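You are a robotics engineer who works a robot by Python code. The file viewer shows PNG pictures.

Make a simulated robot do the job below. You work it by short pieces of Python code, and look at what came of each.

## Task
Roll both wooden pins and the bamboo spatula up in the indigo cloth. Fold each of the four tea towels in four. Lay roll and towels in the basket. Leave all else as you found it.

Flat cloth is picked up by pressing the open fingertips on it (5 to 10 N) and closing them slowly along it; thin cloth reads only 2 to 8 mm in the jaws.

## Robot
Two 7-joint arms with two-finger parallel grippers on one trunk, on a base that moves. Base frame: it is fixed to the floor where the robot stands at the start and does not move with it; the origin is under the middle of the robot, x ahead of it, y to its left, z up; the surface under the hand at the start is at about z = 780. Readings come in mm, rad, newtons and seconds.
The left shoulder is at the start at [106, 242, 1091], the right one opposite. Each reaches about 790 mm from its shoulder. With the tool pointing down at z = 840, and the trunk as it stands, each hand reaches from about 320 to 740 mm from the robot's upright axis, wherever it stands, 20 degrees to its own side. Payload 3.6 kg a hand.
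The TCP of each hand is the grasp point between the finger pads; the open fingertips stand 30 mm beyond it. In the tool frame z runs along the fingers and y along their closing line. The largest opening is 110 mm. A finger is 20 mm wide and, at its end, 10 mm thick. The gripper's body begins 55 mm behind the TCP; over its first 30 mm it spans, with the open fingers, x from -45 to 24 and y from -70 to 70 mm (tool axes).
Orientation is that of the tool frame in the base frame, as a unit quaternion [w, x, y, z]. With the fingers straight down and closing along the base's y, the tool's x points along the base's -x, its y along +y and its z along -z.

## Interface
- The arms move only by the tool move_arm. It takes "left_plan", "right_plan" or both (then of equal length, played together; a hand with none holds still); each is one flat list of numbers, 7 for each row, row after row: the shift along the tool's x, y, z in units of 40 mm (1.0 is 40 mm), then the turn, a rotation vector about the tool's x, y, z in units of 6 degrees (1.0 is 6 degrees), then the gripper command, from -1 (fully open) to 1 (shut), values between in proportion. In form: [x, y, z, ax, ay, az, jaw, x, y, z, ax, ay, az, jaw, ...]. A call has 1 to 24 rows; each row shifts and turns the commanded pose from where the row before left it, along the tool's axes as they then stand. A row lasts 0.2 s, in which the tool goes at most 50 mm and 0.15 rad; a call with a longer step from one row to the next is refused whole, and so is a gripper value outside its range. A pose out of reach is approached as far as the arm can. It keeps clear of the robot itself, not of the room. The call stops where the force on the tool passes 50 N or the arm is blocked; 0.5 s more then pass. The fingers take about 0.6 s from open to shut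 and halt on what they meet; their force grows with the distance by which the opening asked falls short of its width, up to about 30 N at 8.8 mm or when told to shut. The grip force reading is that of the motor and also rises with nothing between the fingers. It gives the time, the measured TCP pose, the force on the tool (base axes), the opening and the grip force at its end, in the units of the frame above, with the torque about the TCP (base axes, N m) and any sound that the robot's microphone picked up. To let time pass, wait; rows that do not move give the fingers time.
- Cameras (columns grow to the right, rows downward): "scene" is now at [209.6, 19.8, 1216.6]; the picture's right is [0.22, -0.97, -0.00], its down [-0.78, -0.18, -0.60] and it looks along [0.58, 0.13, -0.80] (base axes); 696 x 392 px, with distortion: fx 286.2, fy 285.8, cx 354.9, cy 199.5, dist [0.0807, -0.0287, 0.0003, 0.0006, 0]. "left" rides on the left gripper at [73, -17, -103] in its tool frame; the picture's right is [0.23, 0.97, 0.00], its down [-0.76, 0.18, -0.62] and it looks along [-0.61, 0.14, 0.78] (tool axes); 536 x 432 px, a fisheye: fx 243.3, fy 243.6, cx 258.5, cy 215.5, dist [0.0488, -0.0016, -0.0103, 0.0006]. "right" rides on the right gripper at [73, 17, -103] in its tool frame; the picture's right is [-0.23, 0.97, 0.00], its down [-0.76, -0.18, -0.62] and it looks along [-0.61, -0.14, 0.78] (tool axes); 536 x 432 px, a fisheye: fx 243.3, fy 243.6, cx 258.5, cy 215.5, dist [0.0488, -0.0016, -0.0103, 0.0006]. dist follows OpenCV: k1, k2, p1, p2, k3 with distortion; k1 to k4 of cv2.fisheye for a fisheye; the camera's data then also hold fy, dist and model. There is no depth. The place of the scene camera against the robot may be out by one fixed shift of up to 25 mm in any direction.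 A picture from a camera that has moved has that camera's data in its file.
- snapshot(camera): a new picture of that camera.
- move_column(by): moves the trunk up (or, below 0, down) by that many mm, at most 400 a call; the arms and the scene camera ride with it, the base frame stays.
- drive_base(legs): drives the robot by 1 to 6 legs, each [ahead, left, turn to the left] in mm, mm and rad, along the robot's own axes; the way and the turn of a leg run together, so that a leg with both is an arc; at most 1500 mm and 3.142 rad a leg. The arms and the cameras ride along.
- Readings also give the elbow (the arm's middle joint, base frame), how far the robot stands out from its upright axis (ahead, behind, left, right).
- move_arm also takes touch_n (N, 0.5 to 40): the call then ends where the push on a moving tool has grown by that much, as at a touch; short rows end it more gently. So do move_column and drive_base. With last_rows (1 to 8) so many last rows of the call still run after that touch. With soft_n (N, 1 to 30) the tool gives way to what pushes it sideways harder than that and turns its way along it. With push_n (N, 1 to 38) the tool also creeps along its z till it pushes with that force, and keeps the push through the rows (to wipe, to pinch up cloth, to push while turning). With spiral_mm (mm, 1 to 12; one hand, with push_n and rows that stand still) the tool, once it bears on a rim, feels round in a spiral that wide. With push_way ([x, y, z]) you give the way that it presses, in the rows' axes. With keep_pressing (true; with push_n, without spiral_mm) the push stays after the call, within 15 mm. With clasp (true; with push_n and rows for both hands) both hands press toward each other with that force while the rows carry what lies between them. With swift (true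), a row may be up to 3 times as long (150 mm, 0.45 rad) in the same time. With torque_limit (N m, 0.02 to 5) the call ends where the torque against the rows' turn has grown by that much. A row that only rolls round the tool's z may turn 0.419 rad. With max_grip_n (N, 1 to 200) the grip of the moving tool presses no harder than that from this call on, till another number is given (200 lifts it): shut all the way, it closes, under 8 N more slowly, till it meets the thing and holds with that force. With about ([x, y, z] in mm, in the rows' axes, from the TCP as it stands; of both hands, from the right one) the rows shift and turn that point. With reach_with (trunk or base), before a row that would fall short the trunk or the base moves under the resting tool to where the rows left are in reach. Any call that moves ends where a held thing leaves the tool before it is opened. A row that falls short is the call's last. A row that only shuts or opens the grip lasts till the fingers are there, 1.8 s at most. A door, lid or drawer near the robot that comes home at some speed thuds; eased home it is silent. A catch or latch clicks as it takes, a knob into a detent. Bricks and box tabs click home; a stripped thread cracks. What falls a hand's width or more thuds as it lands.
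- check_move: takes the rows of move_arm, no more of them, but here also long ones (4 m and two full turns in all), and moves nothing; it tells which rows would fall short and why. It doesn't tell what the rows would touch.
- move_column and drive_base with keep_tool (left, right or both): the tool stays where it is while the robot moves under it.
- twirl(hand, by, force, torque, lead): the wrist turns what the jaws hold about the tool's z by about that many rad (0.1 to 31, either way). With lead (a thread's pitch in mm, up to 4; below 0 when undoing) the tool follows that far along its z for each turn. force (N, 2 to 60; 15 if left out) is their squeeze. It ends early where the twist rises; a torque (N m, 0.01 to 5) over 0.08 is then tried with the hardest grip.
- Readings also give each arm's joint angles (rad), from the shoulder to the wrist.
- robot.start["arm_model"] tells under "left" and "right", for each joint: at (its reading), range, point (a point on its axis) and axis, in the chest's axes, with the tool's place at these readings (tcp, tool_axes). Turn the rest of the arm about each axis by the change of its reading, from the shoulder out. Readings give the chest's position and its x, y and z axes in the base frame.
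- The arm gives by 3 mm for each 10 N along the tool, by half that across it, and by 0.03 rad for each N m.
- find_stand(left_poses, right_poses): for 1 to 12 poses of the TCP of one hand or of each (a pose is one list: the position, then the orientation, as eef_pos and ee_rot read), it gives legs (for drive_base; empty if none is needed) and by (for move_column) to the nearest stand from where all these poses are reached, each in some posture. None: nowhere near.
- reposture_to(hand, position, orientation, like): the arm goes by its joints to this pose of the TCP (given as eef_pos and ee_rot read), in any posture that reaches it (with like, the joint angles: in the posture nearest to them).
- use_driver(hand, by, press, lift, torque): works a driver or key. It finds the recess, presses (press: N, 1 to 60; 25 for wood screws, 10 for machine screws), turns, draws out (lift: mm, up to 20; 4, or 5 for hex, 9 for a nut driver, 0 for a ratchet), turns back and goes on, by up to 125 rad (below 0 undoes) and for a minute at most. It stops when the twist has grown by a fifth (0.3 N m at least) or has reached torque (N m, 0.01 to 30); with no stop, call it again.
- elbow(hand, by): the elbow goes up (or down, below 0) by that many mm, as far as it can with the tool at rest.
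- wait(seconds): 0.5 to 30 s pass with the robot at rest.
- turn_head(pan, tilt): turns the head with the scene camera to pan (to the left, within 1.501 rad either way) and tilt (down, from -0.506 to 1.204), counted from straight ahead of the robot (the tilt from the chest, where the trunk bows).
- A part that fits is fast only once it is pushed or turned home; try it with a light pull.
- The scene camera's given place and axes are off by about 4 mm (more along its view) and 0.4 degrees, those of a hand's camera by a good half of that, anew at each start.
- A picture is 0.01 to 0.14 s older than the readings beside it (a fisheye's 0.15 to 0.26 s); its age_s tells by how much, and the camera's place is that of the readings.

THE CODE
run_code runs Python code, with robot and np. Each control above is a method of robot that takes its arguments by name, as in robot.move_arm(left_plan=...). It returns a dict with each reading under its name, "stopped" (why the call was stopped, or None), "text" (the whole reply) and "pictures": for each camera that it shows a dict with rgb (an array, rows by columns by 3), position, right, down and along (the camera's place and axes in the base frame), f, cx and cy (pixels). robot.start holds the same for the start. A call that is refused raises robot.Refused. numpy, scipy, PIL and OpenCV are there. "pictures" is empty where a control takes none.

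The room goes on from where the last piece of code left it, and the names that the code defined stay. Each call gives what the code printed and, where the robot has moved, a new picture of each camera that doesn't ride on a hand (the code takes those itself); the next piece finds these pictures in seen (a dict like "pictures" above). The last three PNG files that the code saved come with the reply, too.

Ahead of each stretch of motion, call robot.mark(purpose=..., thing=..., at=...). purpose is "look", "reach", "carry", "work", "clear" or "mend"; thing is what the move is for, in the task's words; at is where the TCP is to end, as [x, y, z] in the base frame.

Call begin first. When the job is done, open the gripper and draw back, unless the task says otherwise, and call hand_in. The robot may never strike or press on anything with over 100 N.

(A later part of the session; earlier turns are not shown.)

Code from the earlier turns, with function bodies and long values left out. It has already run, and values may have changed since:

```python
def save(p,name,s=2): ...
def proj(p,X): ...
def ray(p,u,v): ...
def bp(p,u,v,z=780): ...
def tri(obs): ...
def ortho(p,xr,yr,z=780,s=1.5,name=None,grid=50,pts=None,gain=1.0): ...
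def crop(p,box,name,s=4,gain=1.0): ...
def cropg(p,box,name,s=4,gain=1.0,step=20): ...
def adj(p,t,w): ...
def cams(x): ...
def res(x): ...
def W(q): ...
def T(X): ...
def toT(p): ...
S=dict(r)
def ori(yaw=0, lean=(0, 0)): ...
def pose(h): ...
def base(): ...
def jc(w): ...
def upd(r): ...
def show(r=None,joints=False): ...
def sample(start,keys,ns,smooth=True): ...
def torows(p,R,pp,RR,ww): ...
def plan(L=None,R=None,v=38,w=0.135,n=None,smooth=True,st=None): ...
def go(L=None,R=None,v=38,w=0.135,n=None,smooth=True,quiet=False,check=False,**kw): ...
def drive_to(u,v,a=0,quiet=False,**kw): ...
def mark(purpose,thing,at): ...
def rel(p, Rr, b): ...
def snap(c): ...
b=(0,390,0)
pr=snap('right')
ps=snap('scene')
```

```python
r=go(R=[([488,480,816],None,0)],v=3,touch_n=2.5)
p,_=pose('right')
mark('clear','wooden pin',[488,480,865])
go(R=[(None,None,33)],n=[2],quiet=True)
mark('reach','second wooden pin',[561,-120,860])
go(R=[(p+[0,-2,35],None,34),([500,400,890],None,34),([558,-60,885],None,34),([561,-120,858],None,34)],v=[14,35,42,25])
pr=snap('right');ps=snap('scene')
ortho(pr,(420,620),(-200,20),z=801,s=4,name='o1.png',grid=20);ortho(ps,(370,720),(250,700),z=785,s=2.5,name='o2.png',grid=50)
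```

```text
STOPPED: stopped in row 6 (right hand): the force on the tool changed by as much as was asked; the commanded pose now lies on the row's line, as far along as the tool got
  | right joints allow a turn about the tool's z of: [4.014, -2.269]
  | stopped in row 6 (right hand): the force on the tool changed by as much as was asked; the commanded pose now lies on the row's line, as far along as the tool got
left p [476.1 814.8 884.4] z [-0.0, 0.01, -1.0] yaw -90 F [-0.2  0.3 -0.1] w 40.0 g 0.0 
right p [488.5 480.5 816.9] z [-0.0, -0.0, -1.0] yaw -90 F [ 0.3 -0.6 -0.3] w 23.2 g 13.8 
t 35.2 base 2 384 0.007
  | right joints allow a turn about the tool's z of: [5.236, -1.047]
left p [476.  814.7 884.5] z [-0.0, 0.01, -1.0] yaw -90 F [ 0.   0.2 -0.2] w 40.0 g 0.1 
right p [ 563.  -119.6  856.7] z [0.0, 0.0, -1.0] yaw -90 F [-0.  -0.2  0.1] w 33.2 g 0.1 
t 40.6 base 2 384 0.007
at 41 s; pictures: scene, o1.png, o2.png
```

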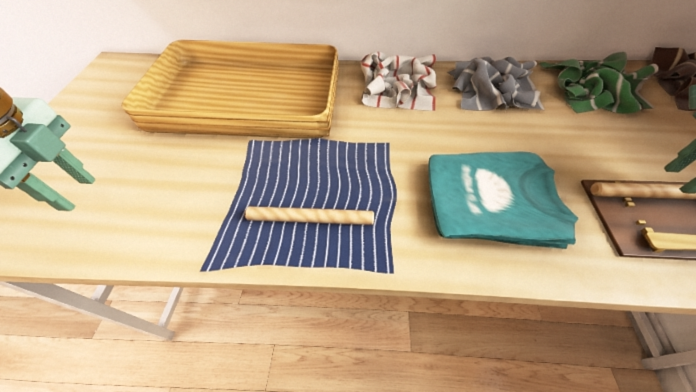

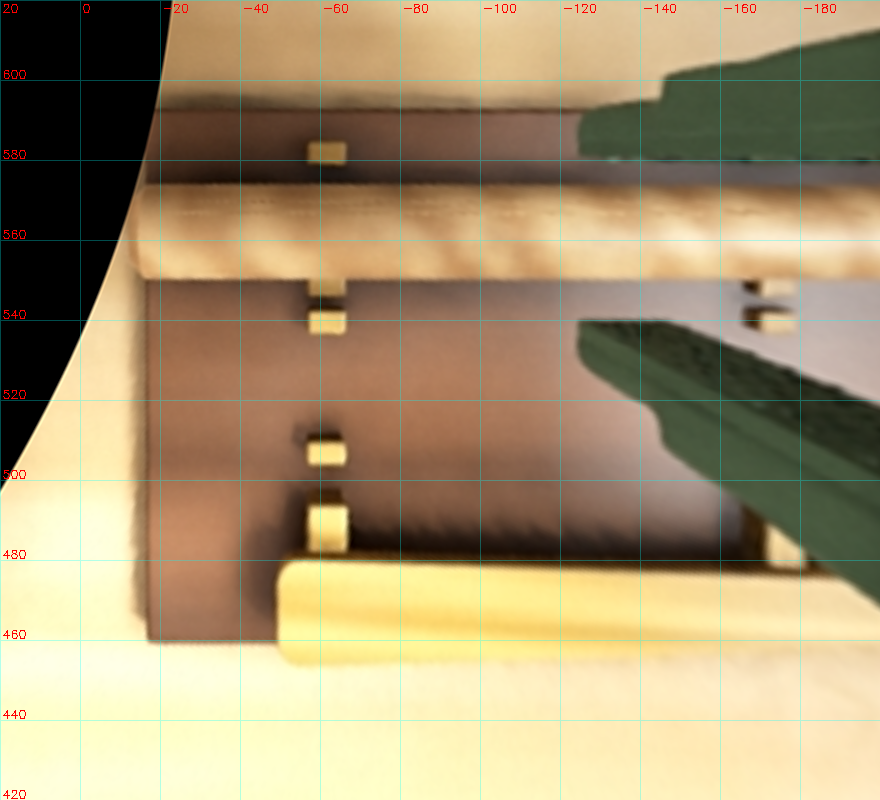

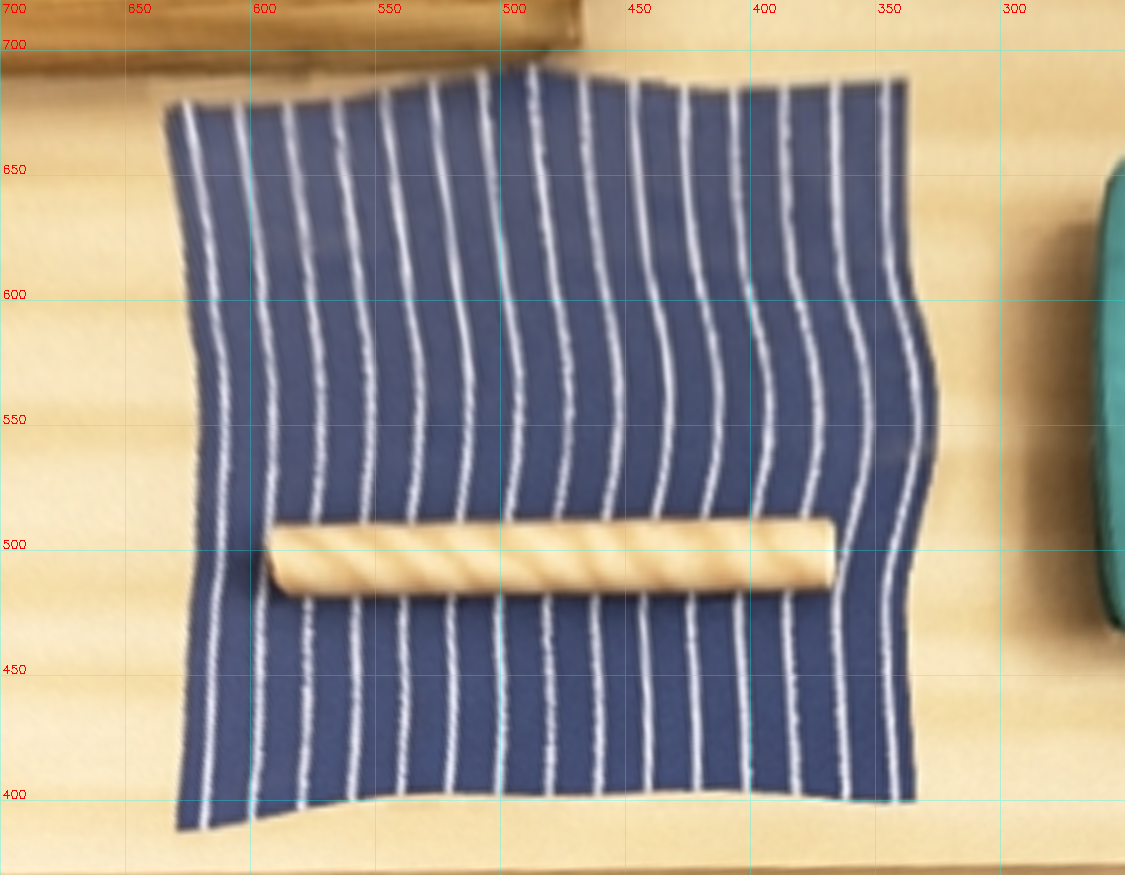

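```python
go(R=[([562.5,-119.5,836],None,34),([562.5,-119.5,825],None,34)],v=[14,6],quiet=True)
go(R=[(None,None,0)],n=[1],max_grip_n=15)
assert 20<S['right_grip_width']<26
mark('carry','second wooden pin',[526,480,818])
go(R=[([562,-117,862],None,0),([556,-40,888],None,0),([529,430,882],ori(-90),0),([526,480,838],ori(-90),0),([526,480,828],None,0)],v=[16,30,42,20,6])
r=go(R=[([526,480,816],None,0)],v=3,touch_n=2.5)
pr=snap('right');ps=snap('scene')
save(pr,'a.png');ortho(pr,(440,600),(380,600),z=797,s=4,name='o1.png',grid=20)
```

```text
| right joints allow a turn about the tool's z of: [5.236, -1.047]
left p [476.  814.8 884.5] z [-0.0, 0.01, -1.0] yaw -90 F [ 0.   0.4 -0.2] w 40.0 g 0.1 
right p [ 563.2 -120.3  825.4] z [0.0, 0.0, -1.0] yaw -90 F [ 0.9 -0.2  1.3] w 23.2 g 13.4 
t 42.8 base 2 384 0.007
  | right joints allow a turn about the tool's z of: [4.014, -2.094]
left p [476.1 814.8 884.3] z [-0.0, 0.01, -1.0] yaw -90 F [-0.2  0.3  0. ] w 40.0 g 0.1 
right p [526.1 479.5 827.4] z [-0.0, 0.0, -1.0] yaw -90 F [ 0.2 -0.  -0.3] w 23.2 g 13.8 
t 47.9 base 2 384 0.007
STOPPED: stopped in row 4 (right hand): the force on the tool changed by as much as was asked; the commanded pose now lies on the row's line, as far along as the tool got
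  | right joints allow a turn about the tool's z of: [4.014, -2.094]
  | stopped in row 4 (right hand): the force on the tool changed by as much as was asked; the commanded pose now lies on the row's line, as far along as the tool got
left p [476.1 814.8 884.4] z [-0.0, 0.01, -1.0] yaw -90 F [ 0.   0.4 -0.2] w 40.0 g 0.0 
right p [526.  480.2 818.1] z [-0.0, 0.0, -1.0] yaw -90 F [ 0.   0.  -0.6] w 23.2 g 14.3 
t 49.5 base 2 384 0.007
at 49 s; pictures: scene, a.png, o1.png
```

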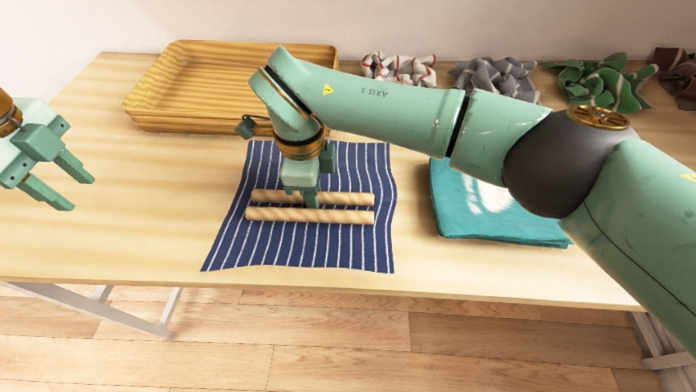

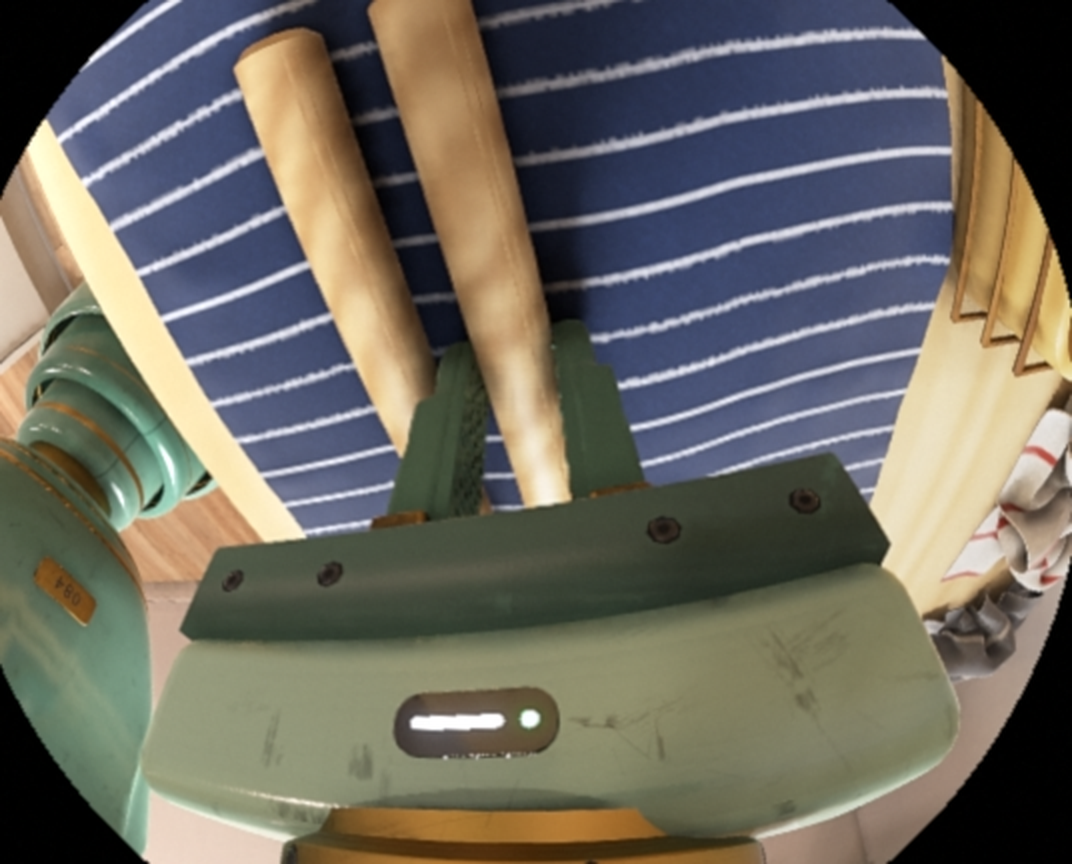

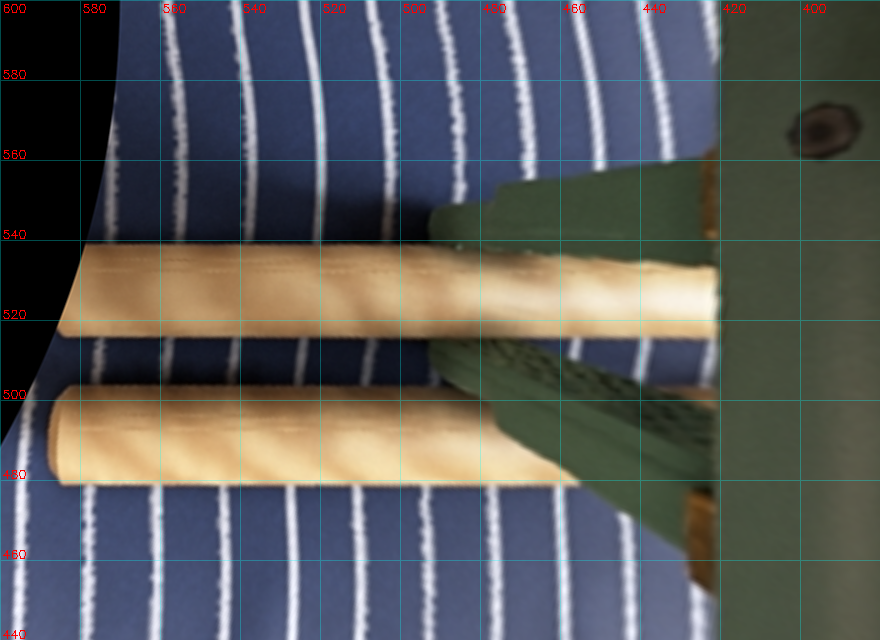

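```python
mark('work','both wooden pins',[502,480,823])
go(R=[([527,480,818],None,29)],n=[2],quiet=True)
go(R=[([527,480,846],None,29),([507.5,480,848],None,72),([507.5,480,823],None,72)],v=[14,10,10],n=[None,3,None],quiet=True)
go(R=[([502,480,823],None,47),(None,None,47)],n=[5,1],max_grip_n=6,smooth=False)
go(R=[(None,None,58)],n=[2],quiet=True)
mark('reach','bamboo spatula',[466,-128,860])
go(R=[([502,478,858],None,58),([498,400,890],None,50),([468,-70,882],None,38),([466,-128,858],None,38)],v=[14,35,42,25])
pr=snap('right');ps=snap('scene')
save(pr,'a.png');ortho(pr,(420,540),(-240,0),z=805,s=4,name='o1.png',grid=20);ortho(ps,(370,720),(250,700),z=797,s=2.5,name='o2.png',grid=50)
```

```text
| right joints allow a turn about the tool's z of: [4.014, -2.269]
left p [476.1 814.8 884.4] z [-0.0, 0.01, -1.0] yaw -90 F [-0.1  0.4 -0.2] w 40.0 g 0.0 
right p [502.1 480.5 823. ] z [0.0, 0.0, -1.0] yaw -90 F [ 0.5 -0.1  0. ] w 47.6 g 0.0 
t 54.5 base 2 384 0.007
  | right joints allow a turn about the tool's z of: [4.887, -1.047]
left p [476.1 814.6 884.5] z [-0.0, 0.01, -1.0] yaw -90 F [0.1 0.4 0.1] w 40.0 g 0.0 
right p [ 467.9 -128.1  858.9] z [0.0, 0.0, -1.0] yaw -90 F [ 0.   0.2 -0.6] w 38.4 g 0.1 
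t 60.0 base 2 384 0.007
at 60 s; pictures: scene, a.png, o1.png, o2.png
```

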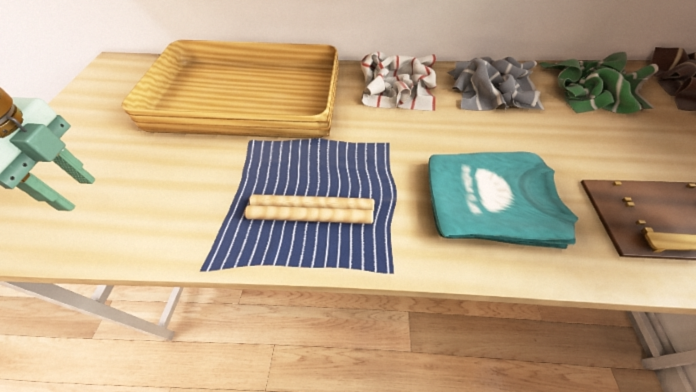

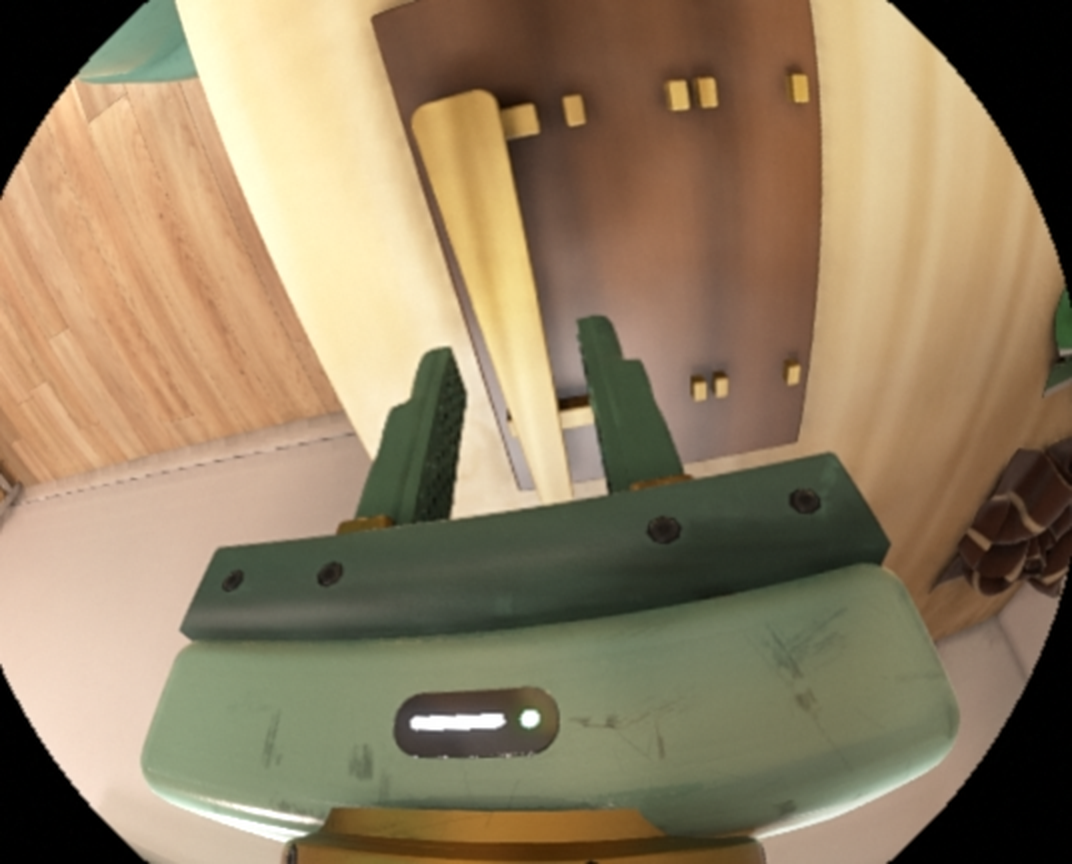

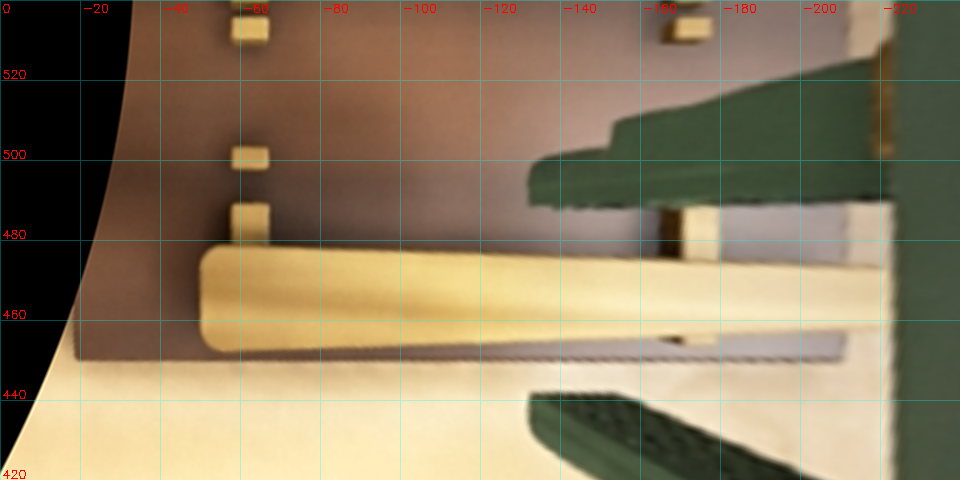

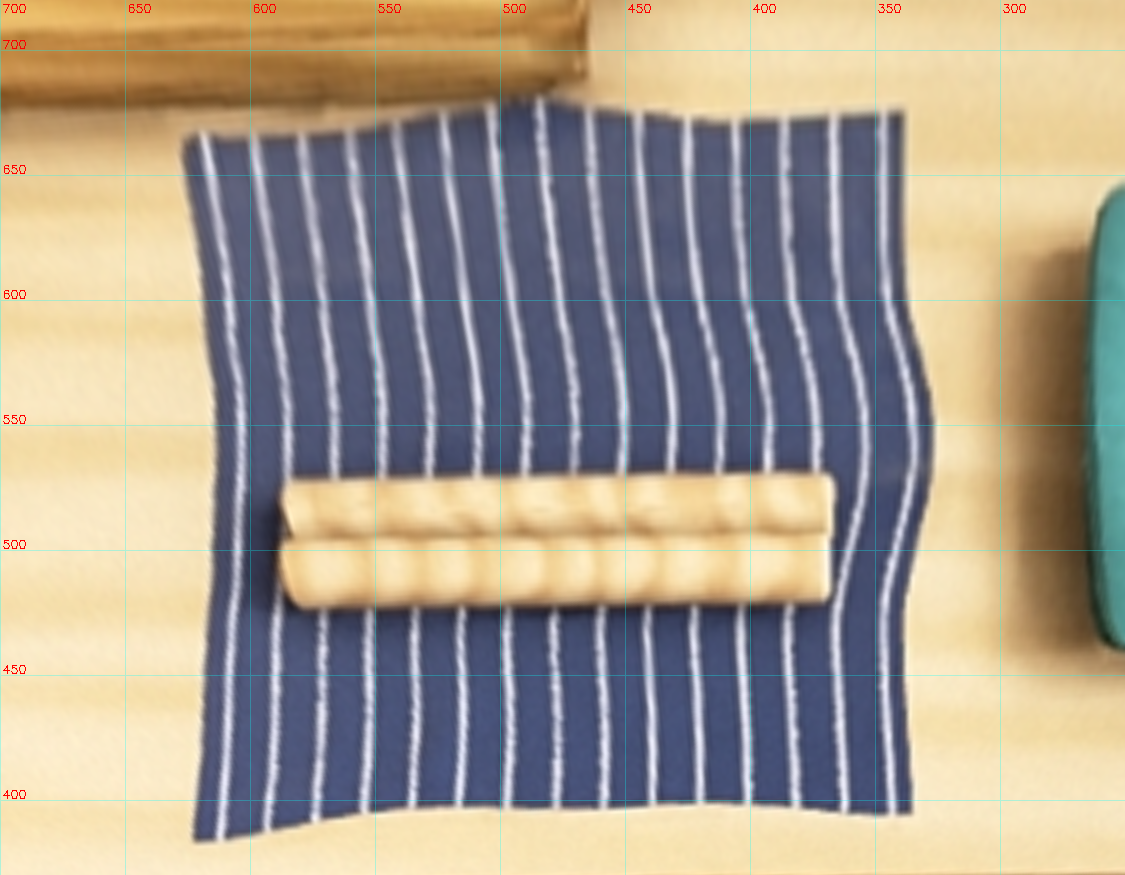

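```python
go(R=[([466,-130,840],None,36),([466,-130,830],None,36)],v=[12,6],quiet=True)
go(R=[(None,None,0)],n=[1],max_grip_n=12)
pr=snap('right'); save(pr,'a.png')
```

```text
| right joints allow a turn about the tool's z of: [4.887, -1.047]
left p [476.  814.7 884.5] z [-0.0, 0.01, -1.0] yaw -90 F [ 0.3  0.3 -0.2] w 40.0 g 0.0 
right p [ 466.4 -129.8  830.3] z [-0.0, -0.0, -1.0] yaw -90 F [0.2 0.3 0.1] w 22.0 g 11.1 
t 62.3 base 2 384 0.007
at 62 s; pictures: scene, a.png
```

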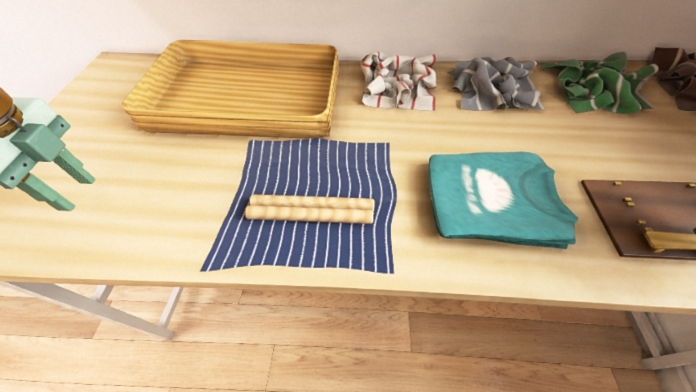

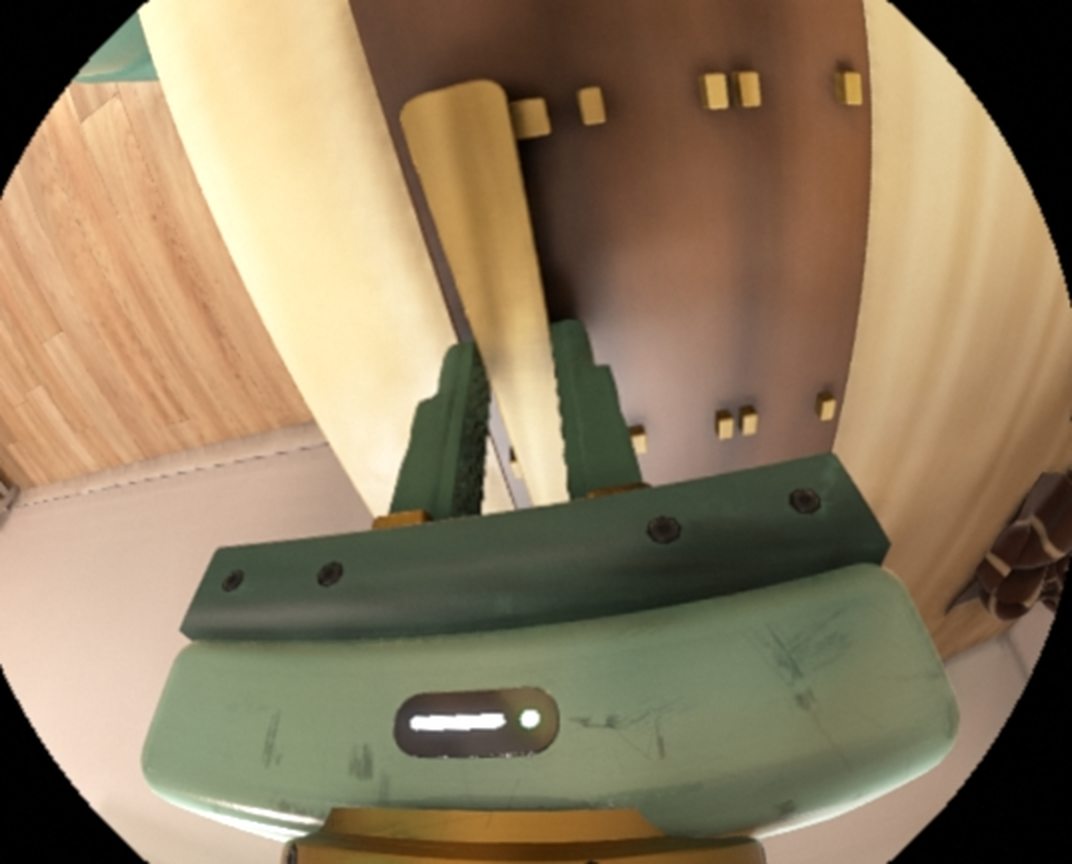

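```python
mark('carry','bamboo spatula',[502,488,839])
go(R=[([467,-128,862],None,0),([472,-50,886],None,0),([500,440,884],ori(-90),0),([502.5,488,858],ori(-90),0),([502.5,488,848],None,0)],v=[16,30,42,20,6])
pr=snap('right'); save(pr,'a.png'); ortho(pr,(440,600),(380,600),z=797,s=4,name='o1.png',grid=20)
```

```text
| right joints allow a turn about the tool's z of: [4.014, -2.269]
left p [476.  815.  884.4] z [-0.0, 0.01, -1.0] yaw -90 F [-0.   0.7 -0.3] w 40.0 g 0.1 
right p [503.4 488.6 848.4] z [0.0, -0.0, -1.0] yaw -90 F [ 0.6  0.1 -0.2] w 22.0 g 10.9 
t 67.1 base 2 384 0.007
at 67 s; pictures: scene, a.png, o1.png
```

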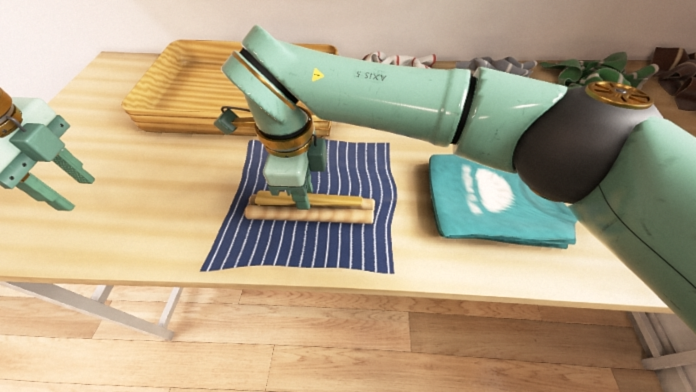

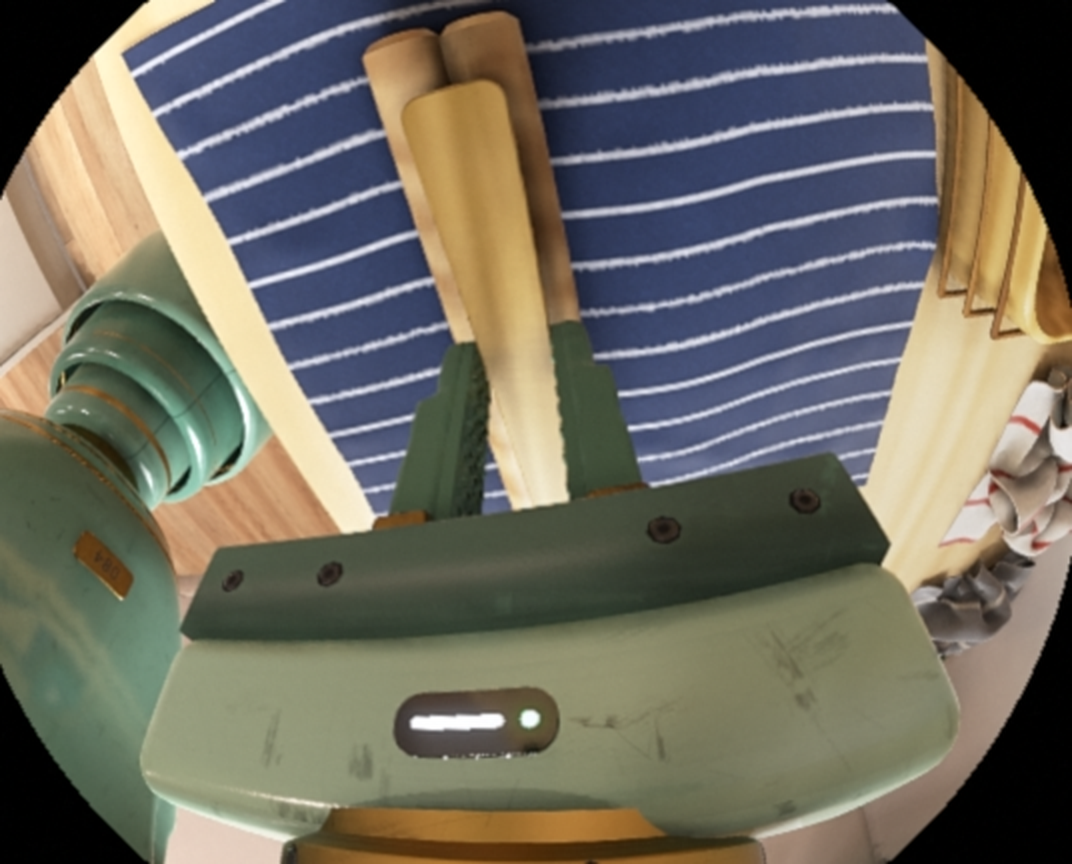

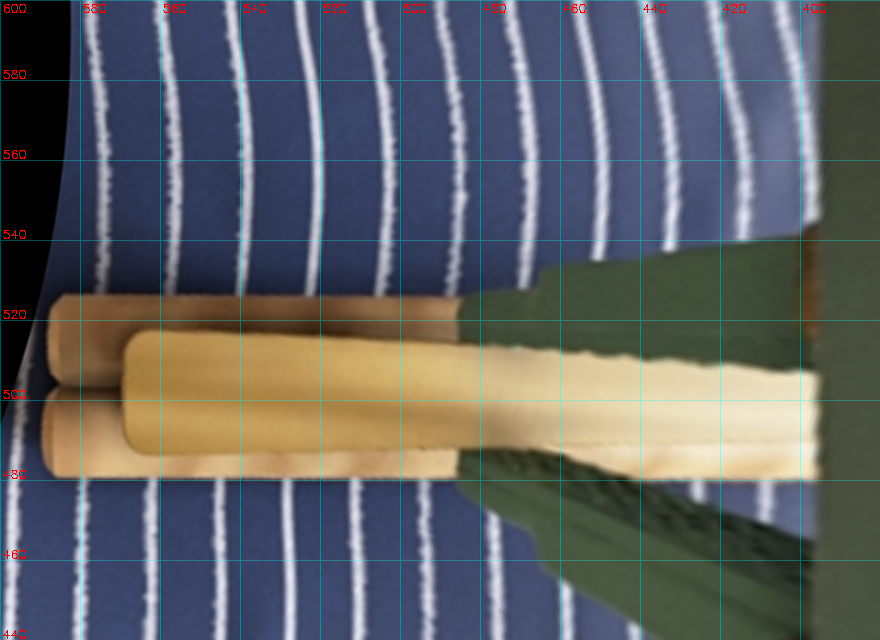

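```python
r=go(R=[([503.4,488,837],None,0)],v=2.5,touch_n=2)
p,_=pose('right')
mark('clear','bamboo spatula',[500,480,870])
go(R=[(p+[0,0,1.5],None,0),(p+[0,0,1.5],None,32)],n=[1,2],quiet=True)
mark('reach','near edge of the indigo cloth',[428,365,840])
go(R=[(p+[-3,-5,25],None,34),([432,375,858],None,36)],L=[([470,790,882],None,38),([425,600,858],ori(-90),36)],v=[12,30])
pr=snap('right');pl=snap('left');ps=snap('scene')
ortho(pr,(350,600),(250,470),z=785,s=3,name='o1.png',grid=20);ortho(pl,(350,600),(450,700),z=785,s=3,name='o2.png',grid=20);save(pl,'a.png')
```

```text
| right joints allow a turn about the tool's z of: [4.014, -2.269]
left p [476.1 814.8 884.4] z [-0.0, 0.01, -1.0] yaw -90 F [ 0.2  0.8 -0.1] w 40.0 g 0.1 
right p [504.2 487.4 836.7] z [0.0, -0.0, -1.0] yaw -90 F [-0.4  0.2  0. ] w 22.0 g 11.4 
t 68.4 base 2 384 0.007
  | left joints allow a turn about the tool's z of: [3.84, -2.793]
  | right joints allow a turn about the tool's z of: [3.84, -2.618]
left p [425.1 599.8 858.1] z [0.0, 0.0, -1.0] yaw -90 F [ 0.1  0.3 -0.3] w 37.0 g 0.1 
right p [431.2 374.8 857. ] z [0.0, -0.0, -1.0] yaw -90 F [ 0.4 -0.2 -0.1] w 35.2 g 0.0 
t 71.9 base 2 384 0.007
at 72 s; pictures: scene, o1.png, o2.png, a.png
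```

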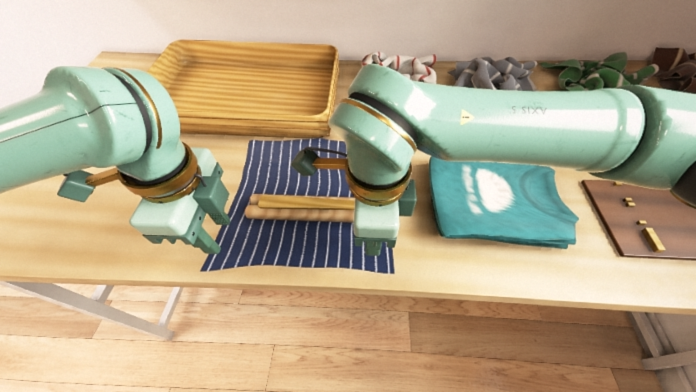

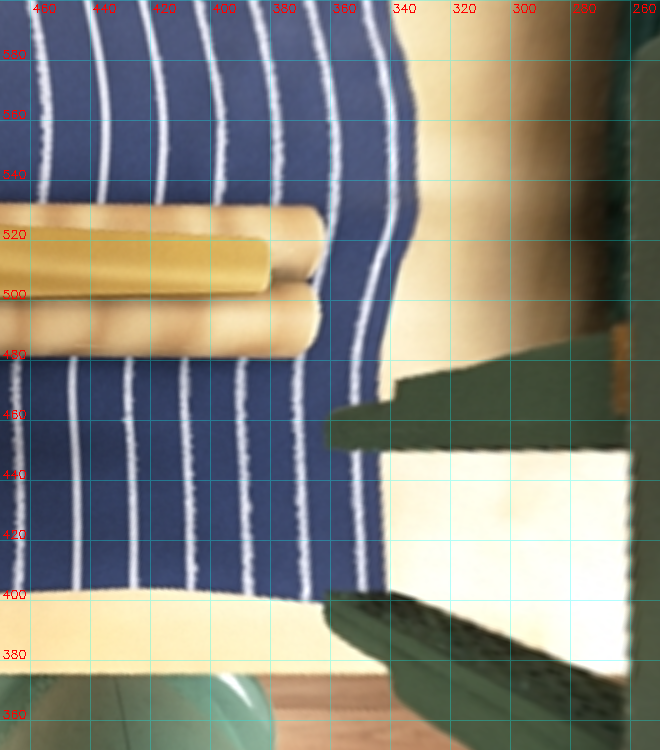

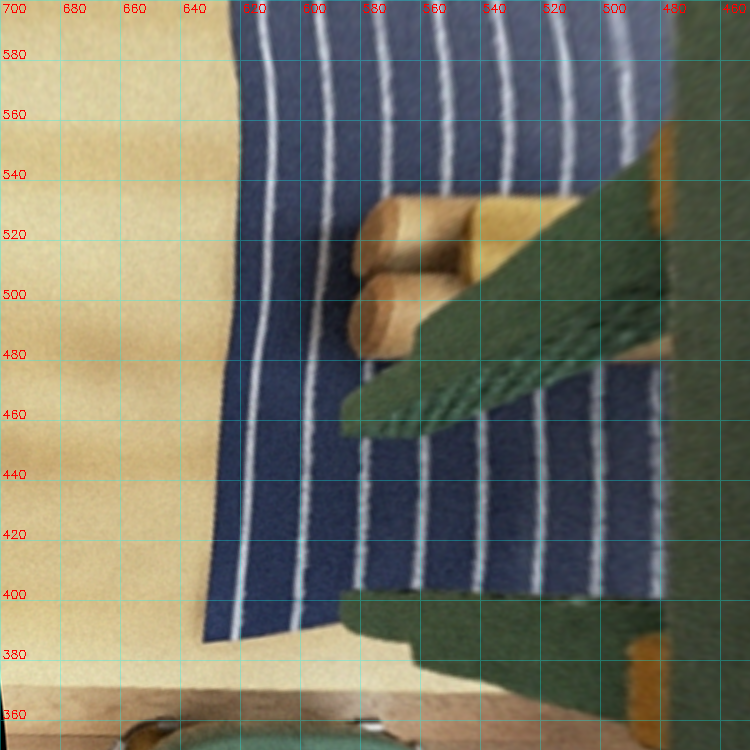

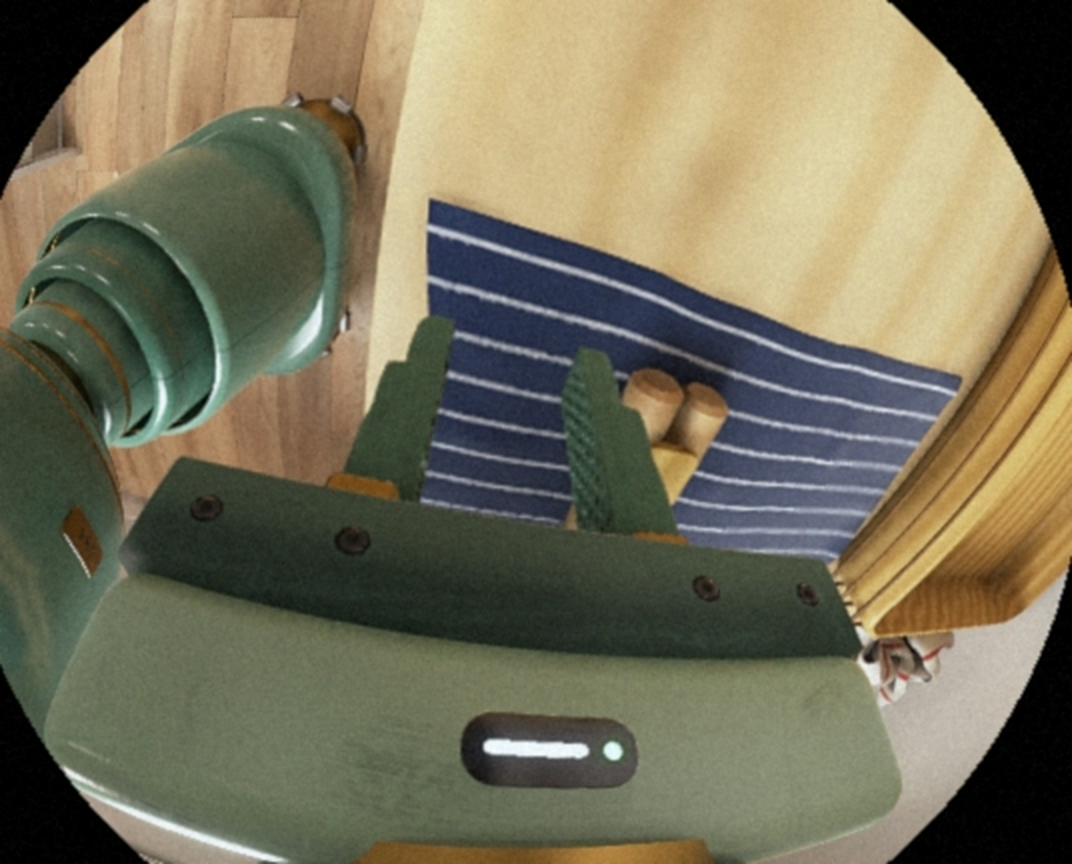

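```python
go(L=[([420,598,826],ori(-90),36),([420,598,818],None,36)],R=[([428,368,826],ori(-90),36),([428,368,818],None,36)],v=[16,5],quiet=True)
pL,_=pose('left');pR,_=pose('right')
go(L=[(None,None,36),(pL+[16,0,0],None,0),(None,None,0)],R=[(None,None,36),(pR+[16,0,0],None,0),(None,None,0)],n=[4,8,2],push_n=7,max_grip_n=200,smooth=False)
pr=snap('right');pl=snap('left');ps=snap('scene')
save(pr,'b.png');save(pl,'a.png');cropg(ps,(170,120,430,300),'c.png',5)
```

```text
| left joints allow a turn about the tool's z of: [3.665, -2.793]
  | right joints allow a turn about the tool's z of: [3.84, -2.618]
left p [434.6 597.5 813. ] z [-0.01, -0.0, -1.0] yaw -90 F [-0.9  0.4  5.4] w 2.2 g 4.0 
right p [443.  368.1 811.2] z [-0.0, 0.01, -1.0] yaw -90 F [-2.  -0.3  6.8] w 7.4 g 15.3 
t 76.4 base 2 384 0.007
at 76 s; pictures: scene, b.png, a.png, c.png
```

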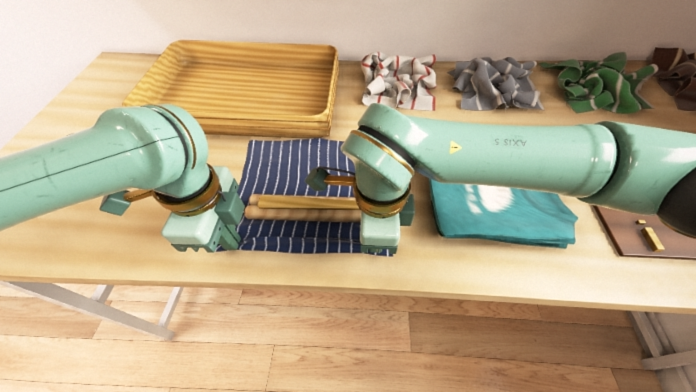

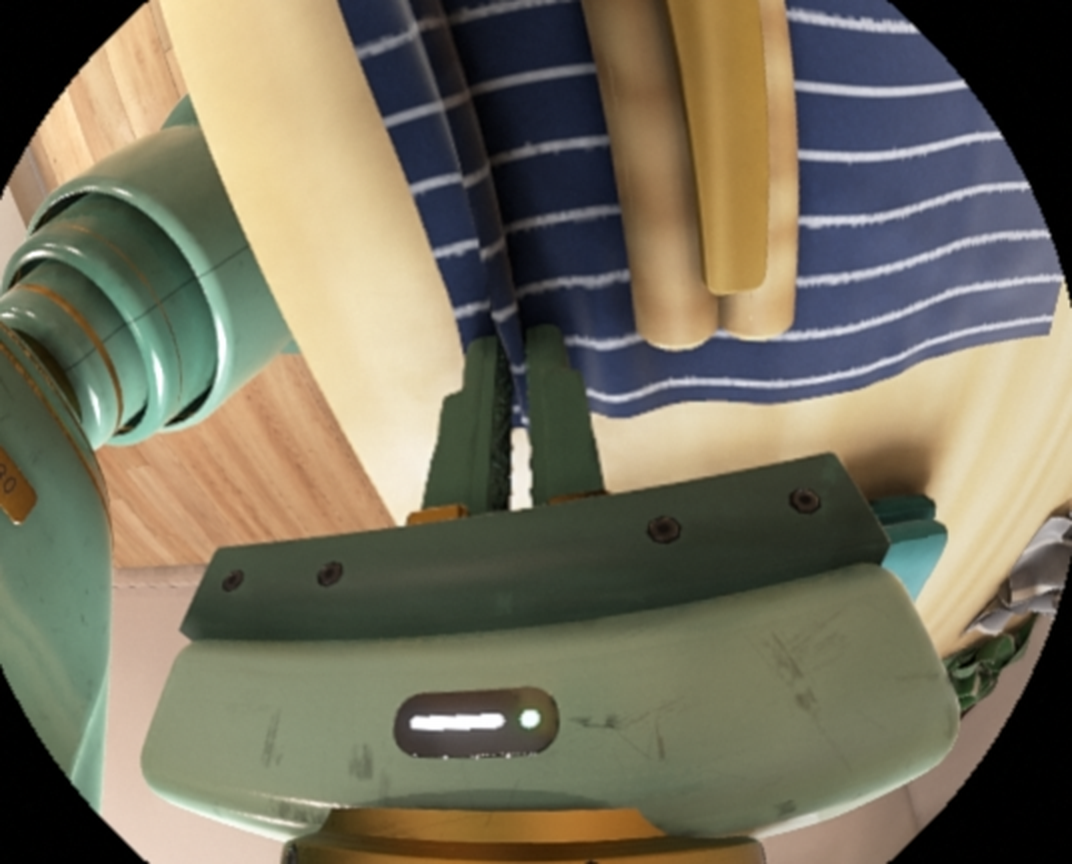

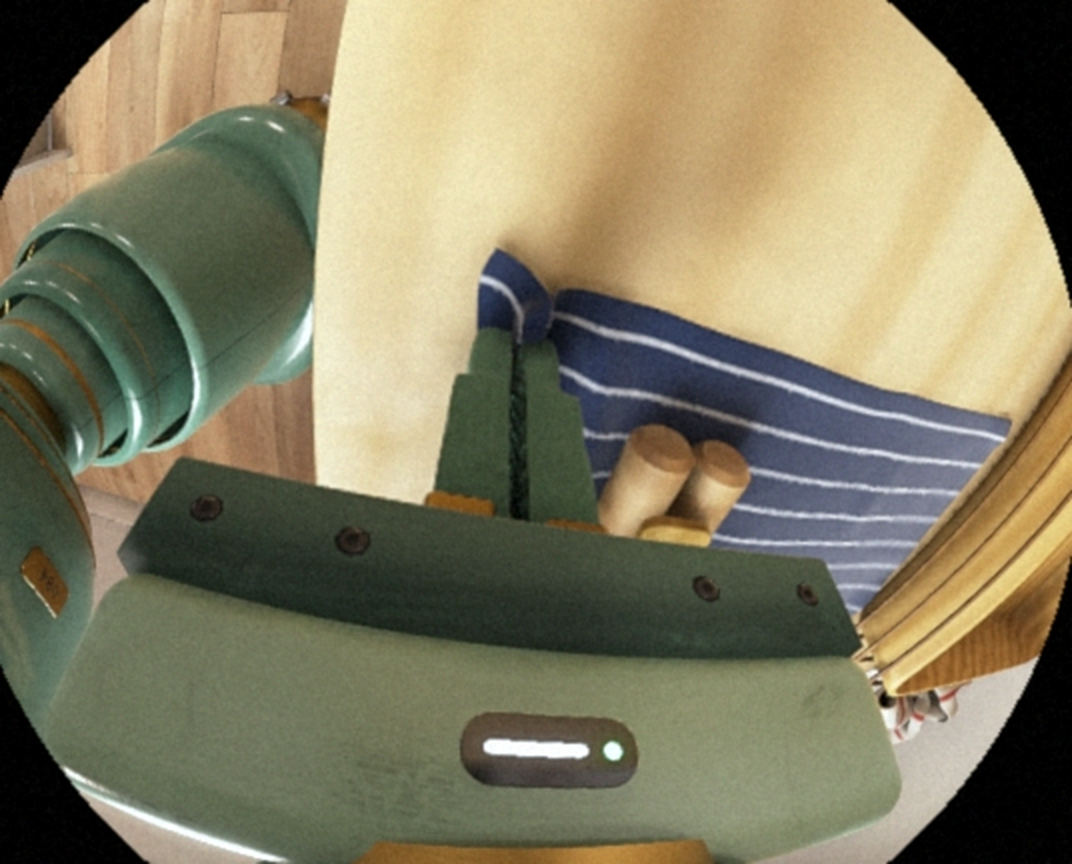

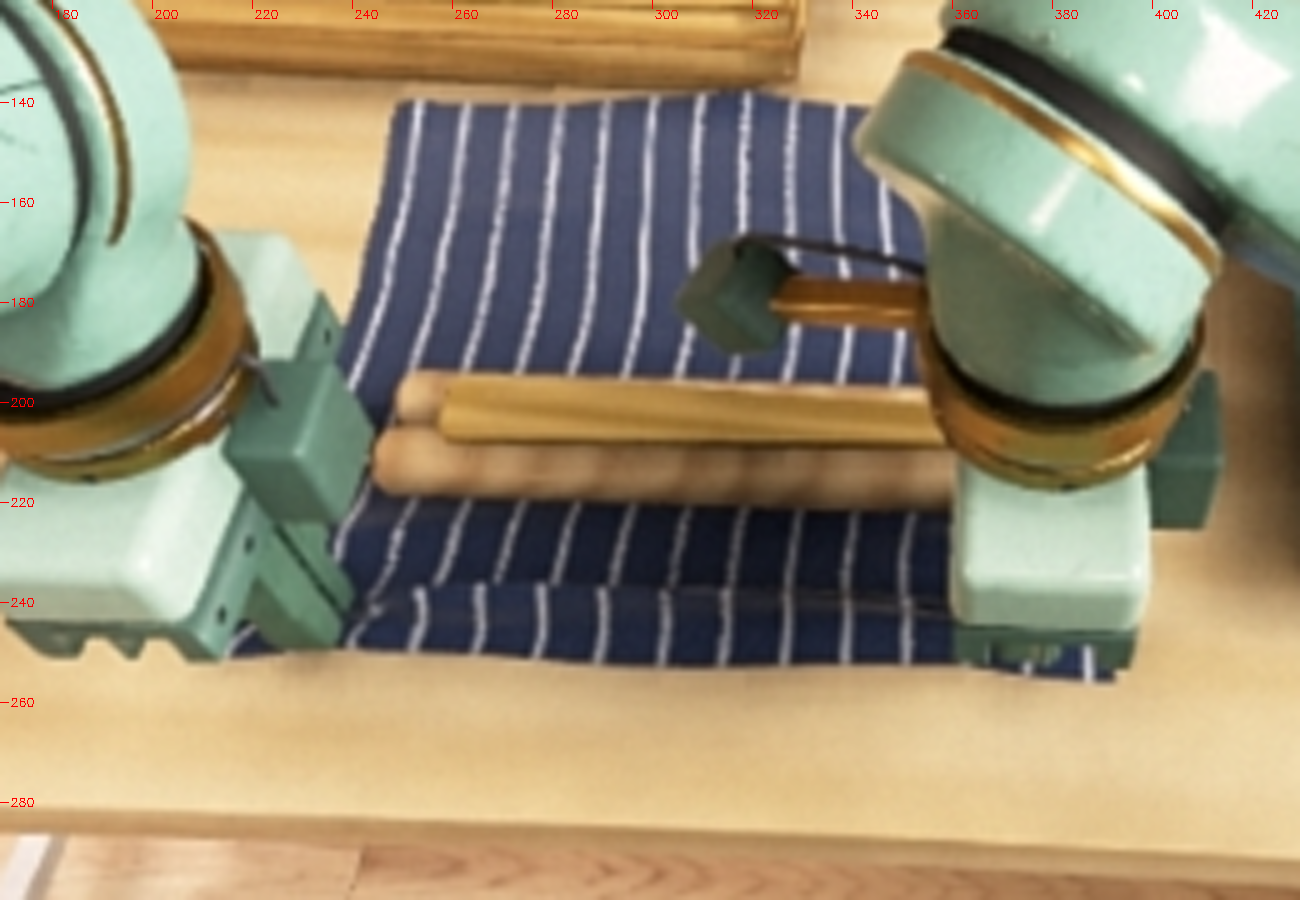

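```python
def tip2tcp(t,Rr): return np.array(t,float)-Rr.apply([0,0,30])
def K(t,yaw,lean=(0,0),w=None):
    Rr=ori(yaw,lean); return (tip2tcp(t,Rr),Rr,w)
for a in (20,30,40,50):
    print(a)
    go(L=[K([450,598,815],-90,(-a*.3,0),0),K([480,598,832],-90,(-a*.7,0),0),K([512,598,818],-90,(-a,0),0)],R=[K([455,368,812],-90,(-a*.3,0),0),K([480,368,828],-90,(-a*.7,0),0),K([506,368,816],-90,(-a,0),0)],check=True)
show(joints=True)
```

```text
20
5 rows: every row is in reach
30
6 rows: every row is in reach
40
7 rows: left hand would fall short: row 7 (row 7: joint 5 at its end (1 is at the shoulder); short by 11.0 mm and 0.052 rad; another posture of the arm reaches the last pose; with reach_with the robot looks for a place from which the rows are in reach)
50
7 rows: left hand would fall short: row 6, 7 (row 6: joint 5 at its end (1 is at the shoulder); short by 14.0 mm and 0.105 rad; another posture of the arm reaches the last pose; with reach_with the robot looks for a place from which the rows are in reach)
right hand would fall short: row 7 (row 7: the arm is stretched; short by 13.0 mm and 0.07 rad; the last pose is in reach with the trunk moved by -150.0 mm; with reach_with the robot looks for a place from which the rows are in reach)
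left p [434.6 597.5 813. ] z [-0.01, -0.0, -1.0] yaw -90 F [-0.9  0.4  5.4] w 2.2 g 4.0 [1.26, 0.87, -1.22, 2.12, 1.93, -2.06, 0.28]
right p [443.  368.1 811.2] z [-0.0, 0.01, -1.0] yaw -90 F [-2.  -0.3  6.8] w 7.4 g 15.3 [1.52, 0.3, -1.53, 1.83, -2.48, 1.94, -0.68]
t 76.4 base 2 384 0.007
at 76 s; pictures: scene
```

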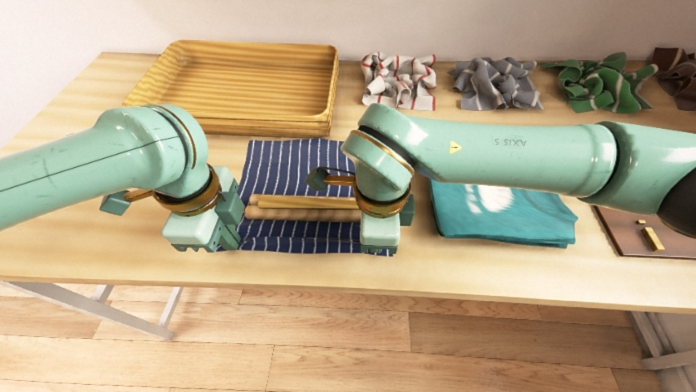

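```python
mark('work','indigo cloth (first turn over pins and spatula)',[520,368,845])
go(L=[K([441,598,798],-90,(-4,0),0),K([462,598,821],-90,(-14,0),0),K([488,599,828],-90,(-24,0),0),K([511,600,821],-90,(-32,0),0)],
   R=[K([449,368,797],-90,(-4,0),0),K([465,368,819],-90,(-14,0),0),K([487,367,826],-90,(-24,0),0),K([505,366,819],-90,(-32,0),0)],v=9,w=0.07)
pr=snap('right');pl=snap('left');ps=snap('scene')
save(pr,'b.png');save(pl,'a.png');cropg(ps,(170,120,430,300),'c.png',5)
```

```text
| left joints allow a turn about the tool's z of: [3.316, -3.316]
  | right joints allow a turn about the tool's z of: [4.712, -1.571]
left p [528.  599.4 844.3] z [-0.53, 0.0, -0.85] yaw -90 F [ 0.2  0.4 -0.3] w 2.2 g 3.8 
right p [521.5 365.7 841.4] z [-0.52, -0.0, -0.85] yaw -90 F [-0.6  0.8  0. ] w 7.4 g 15.5 
t 79.9 base 2 384 0.007
at 80 s; pictures: scene, b.png, a.png, c.png
```

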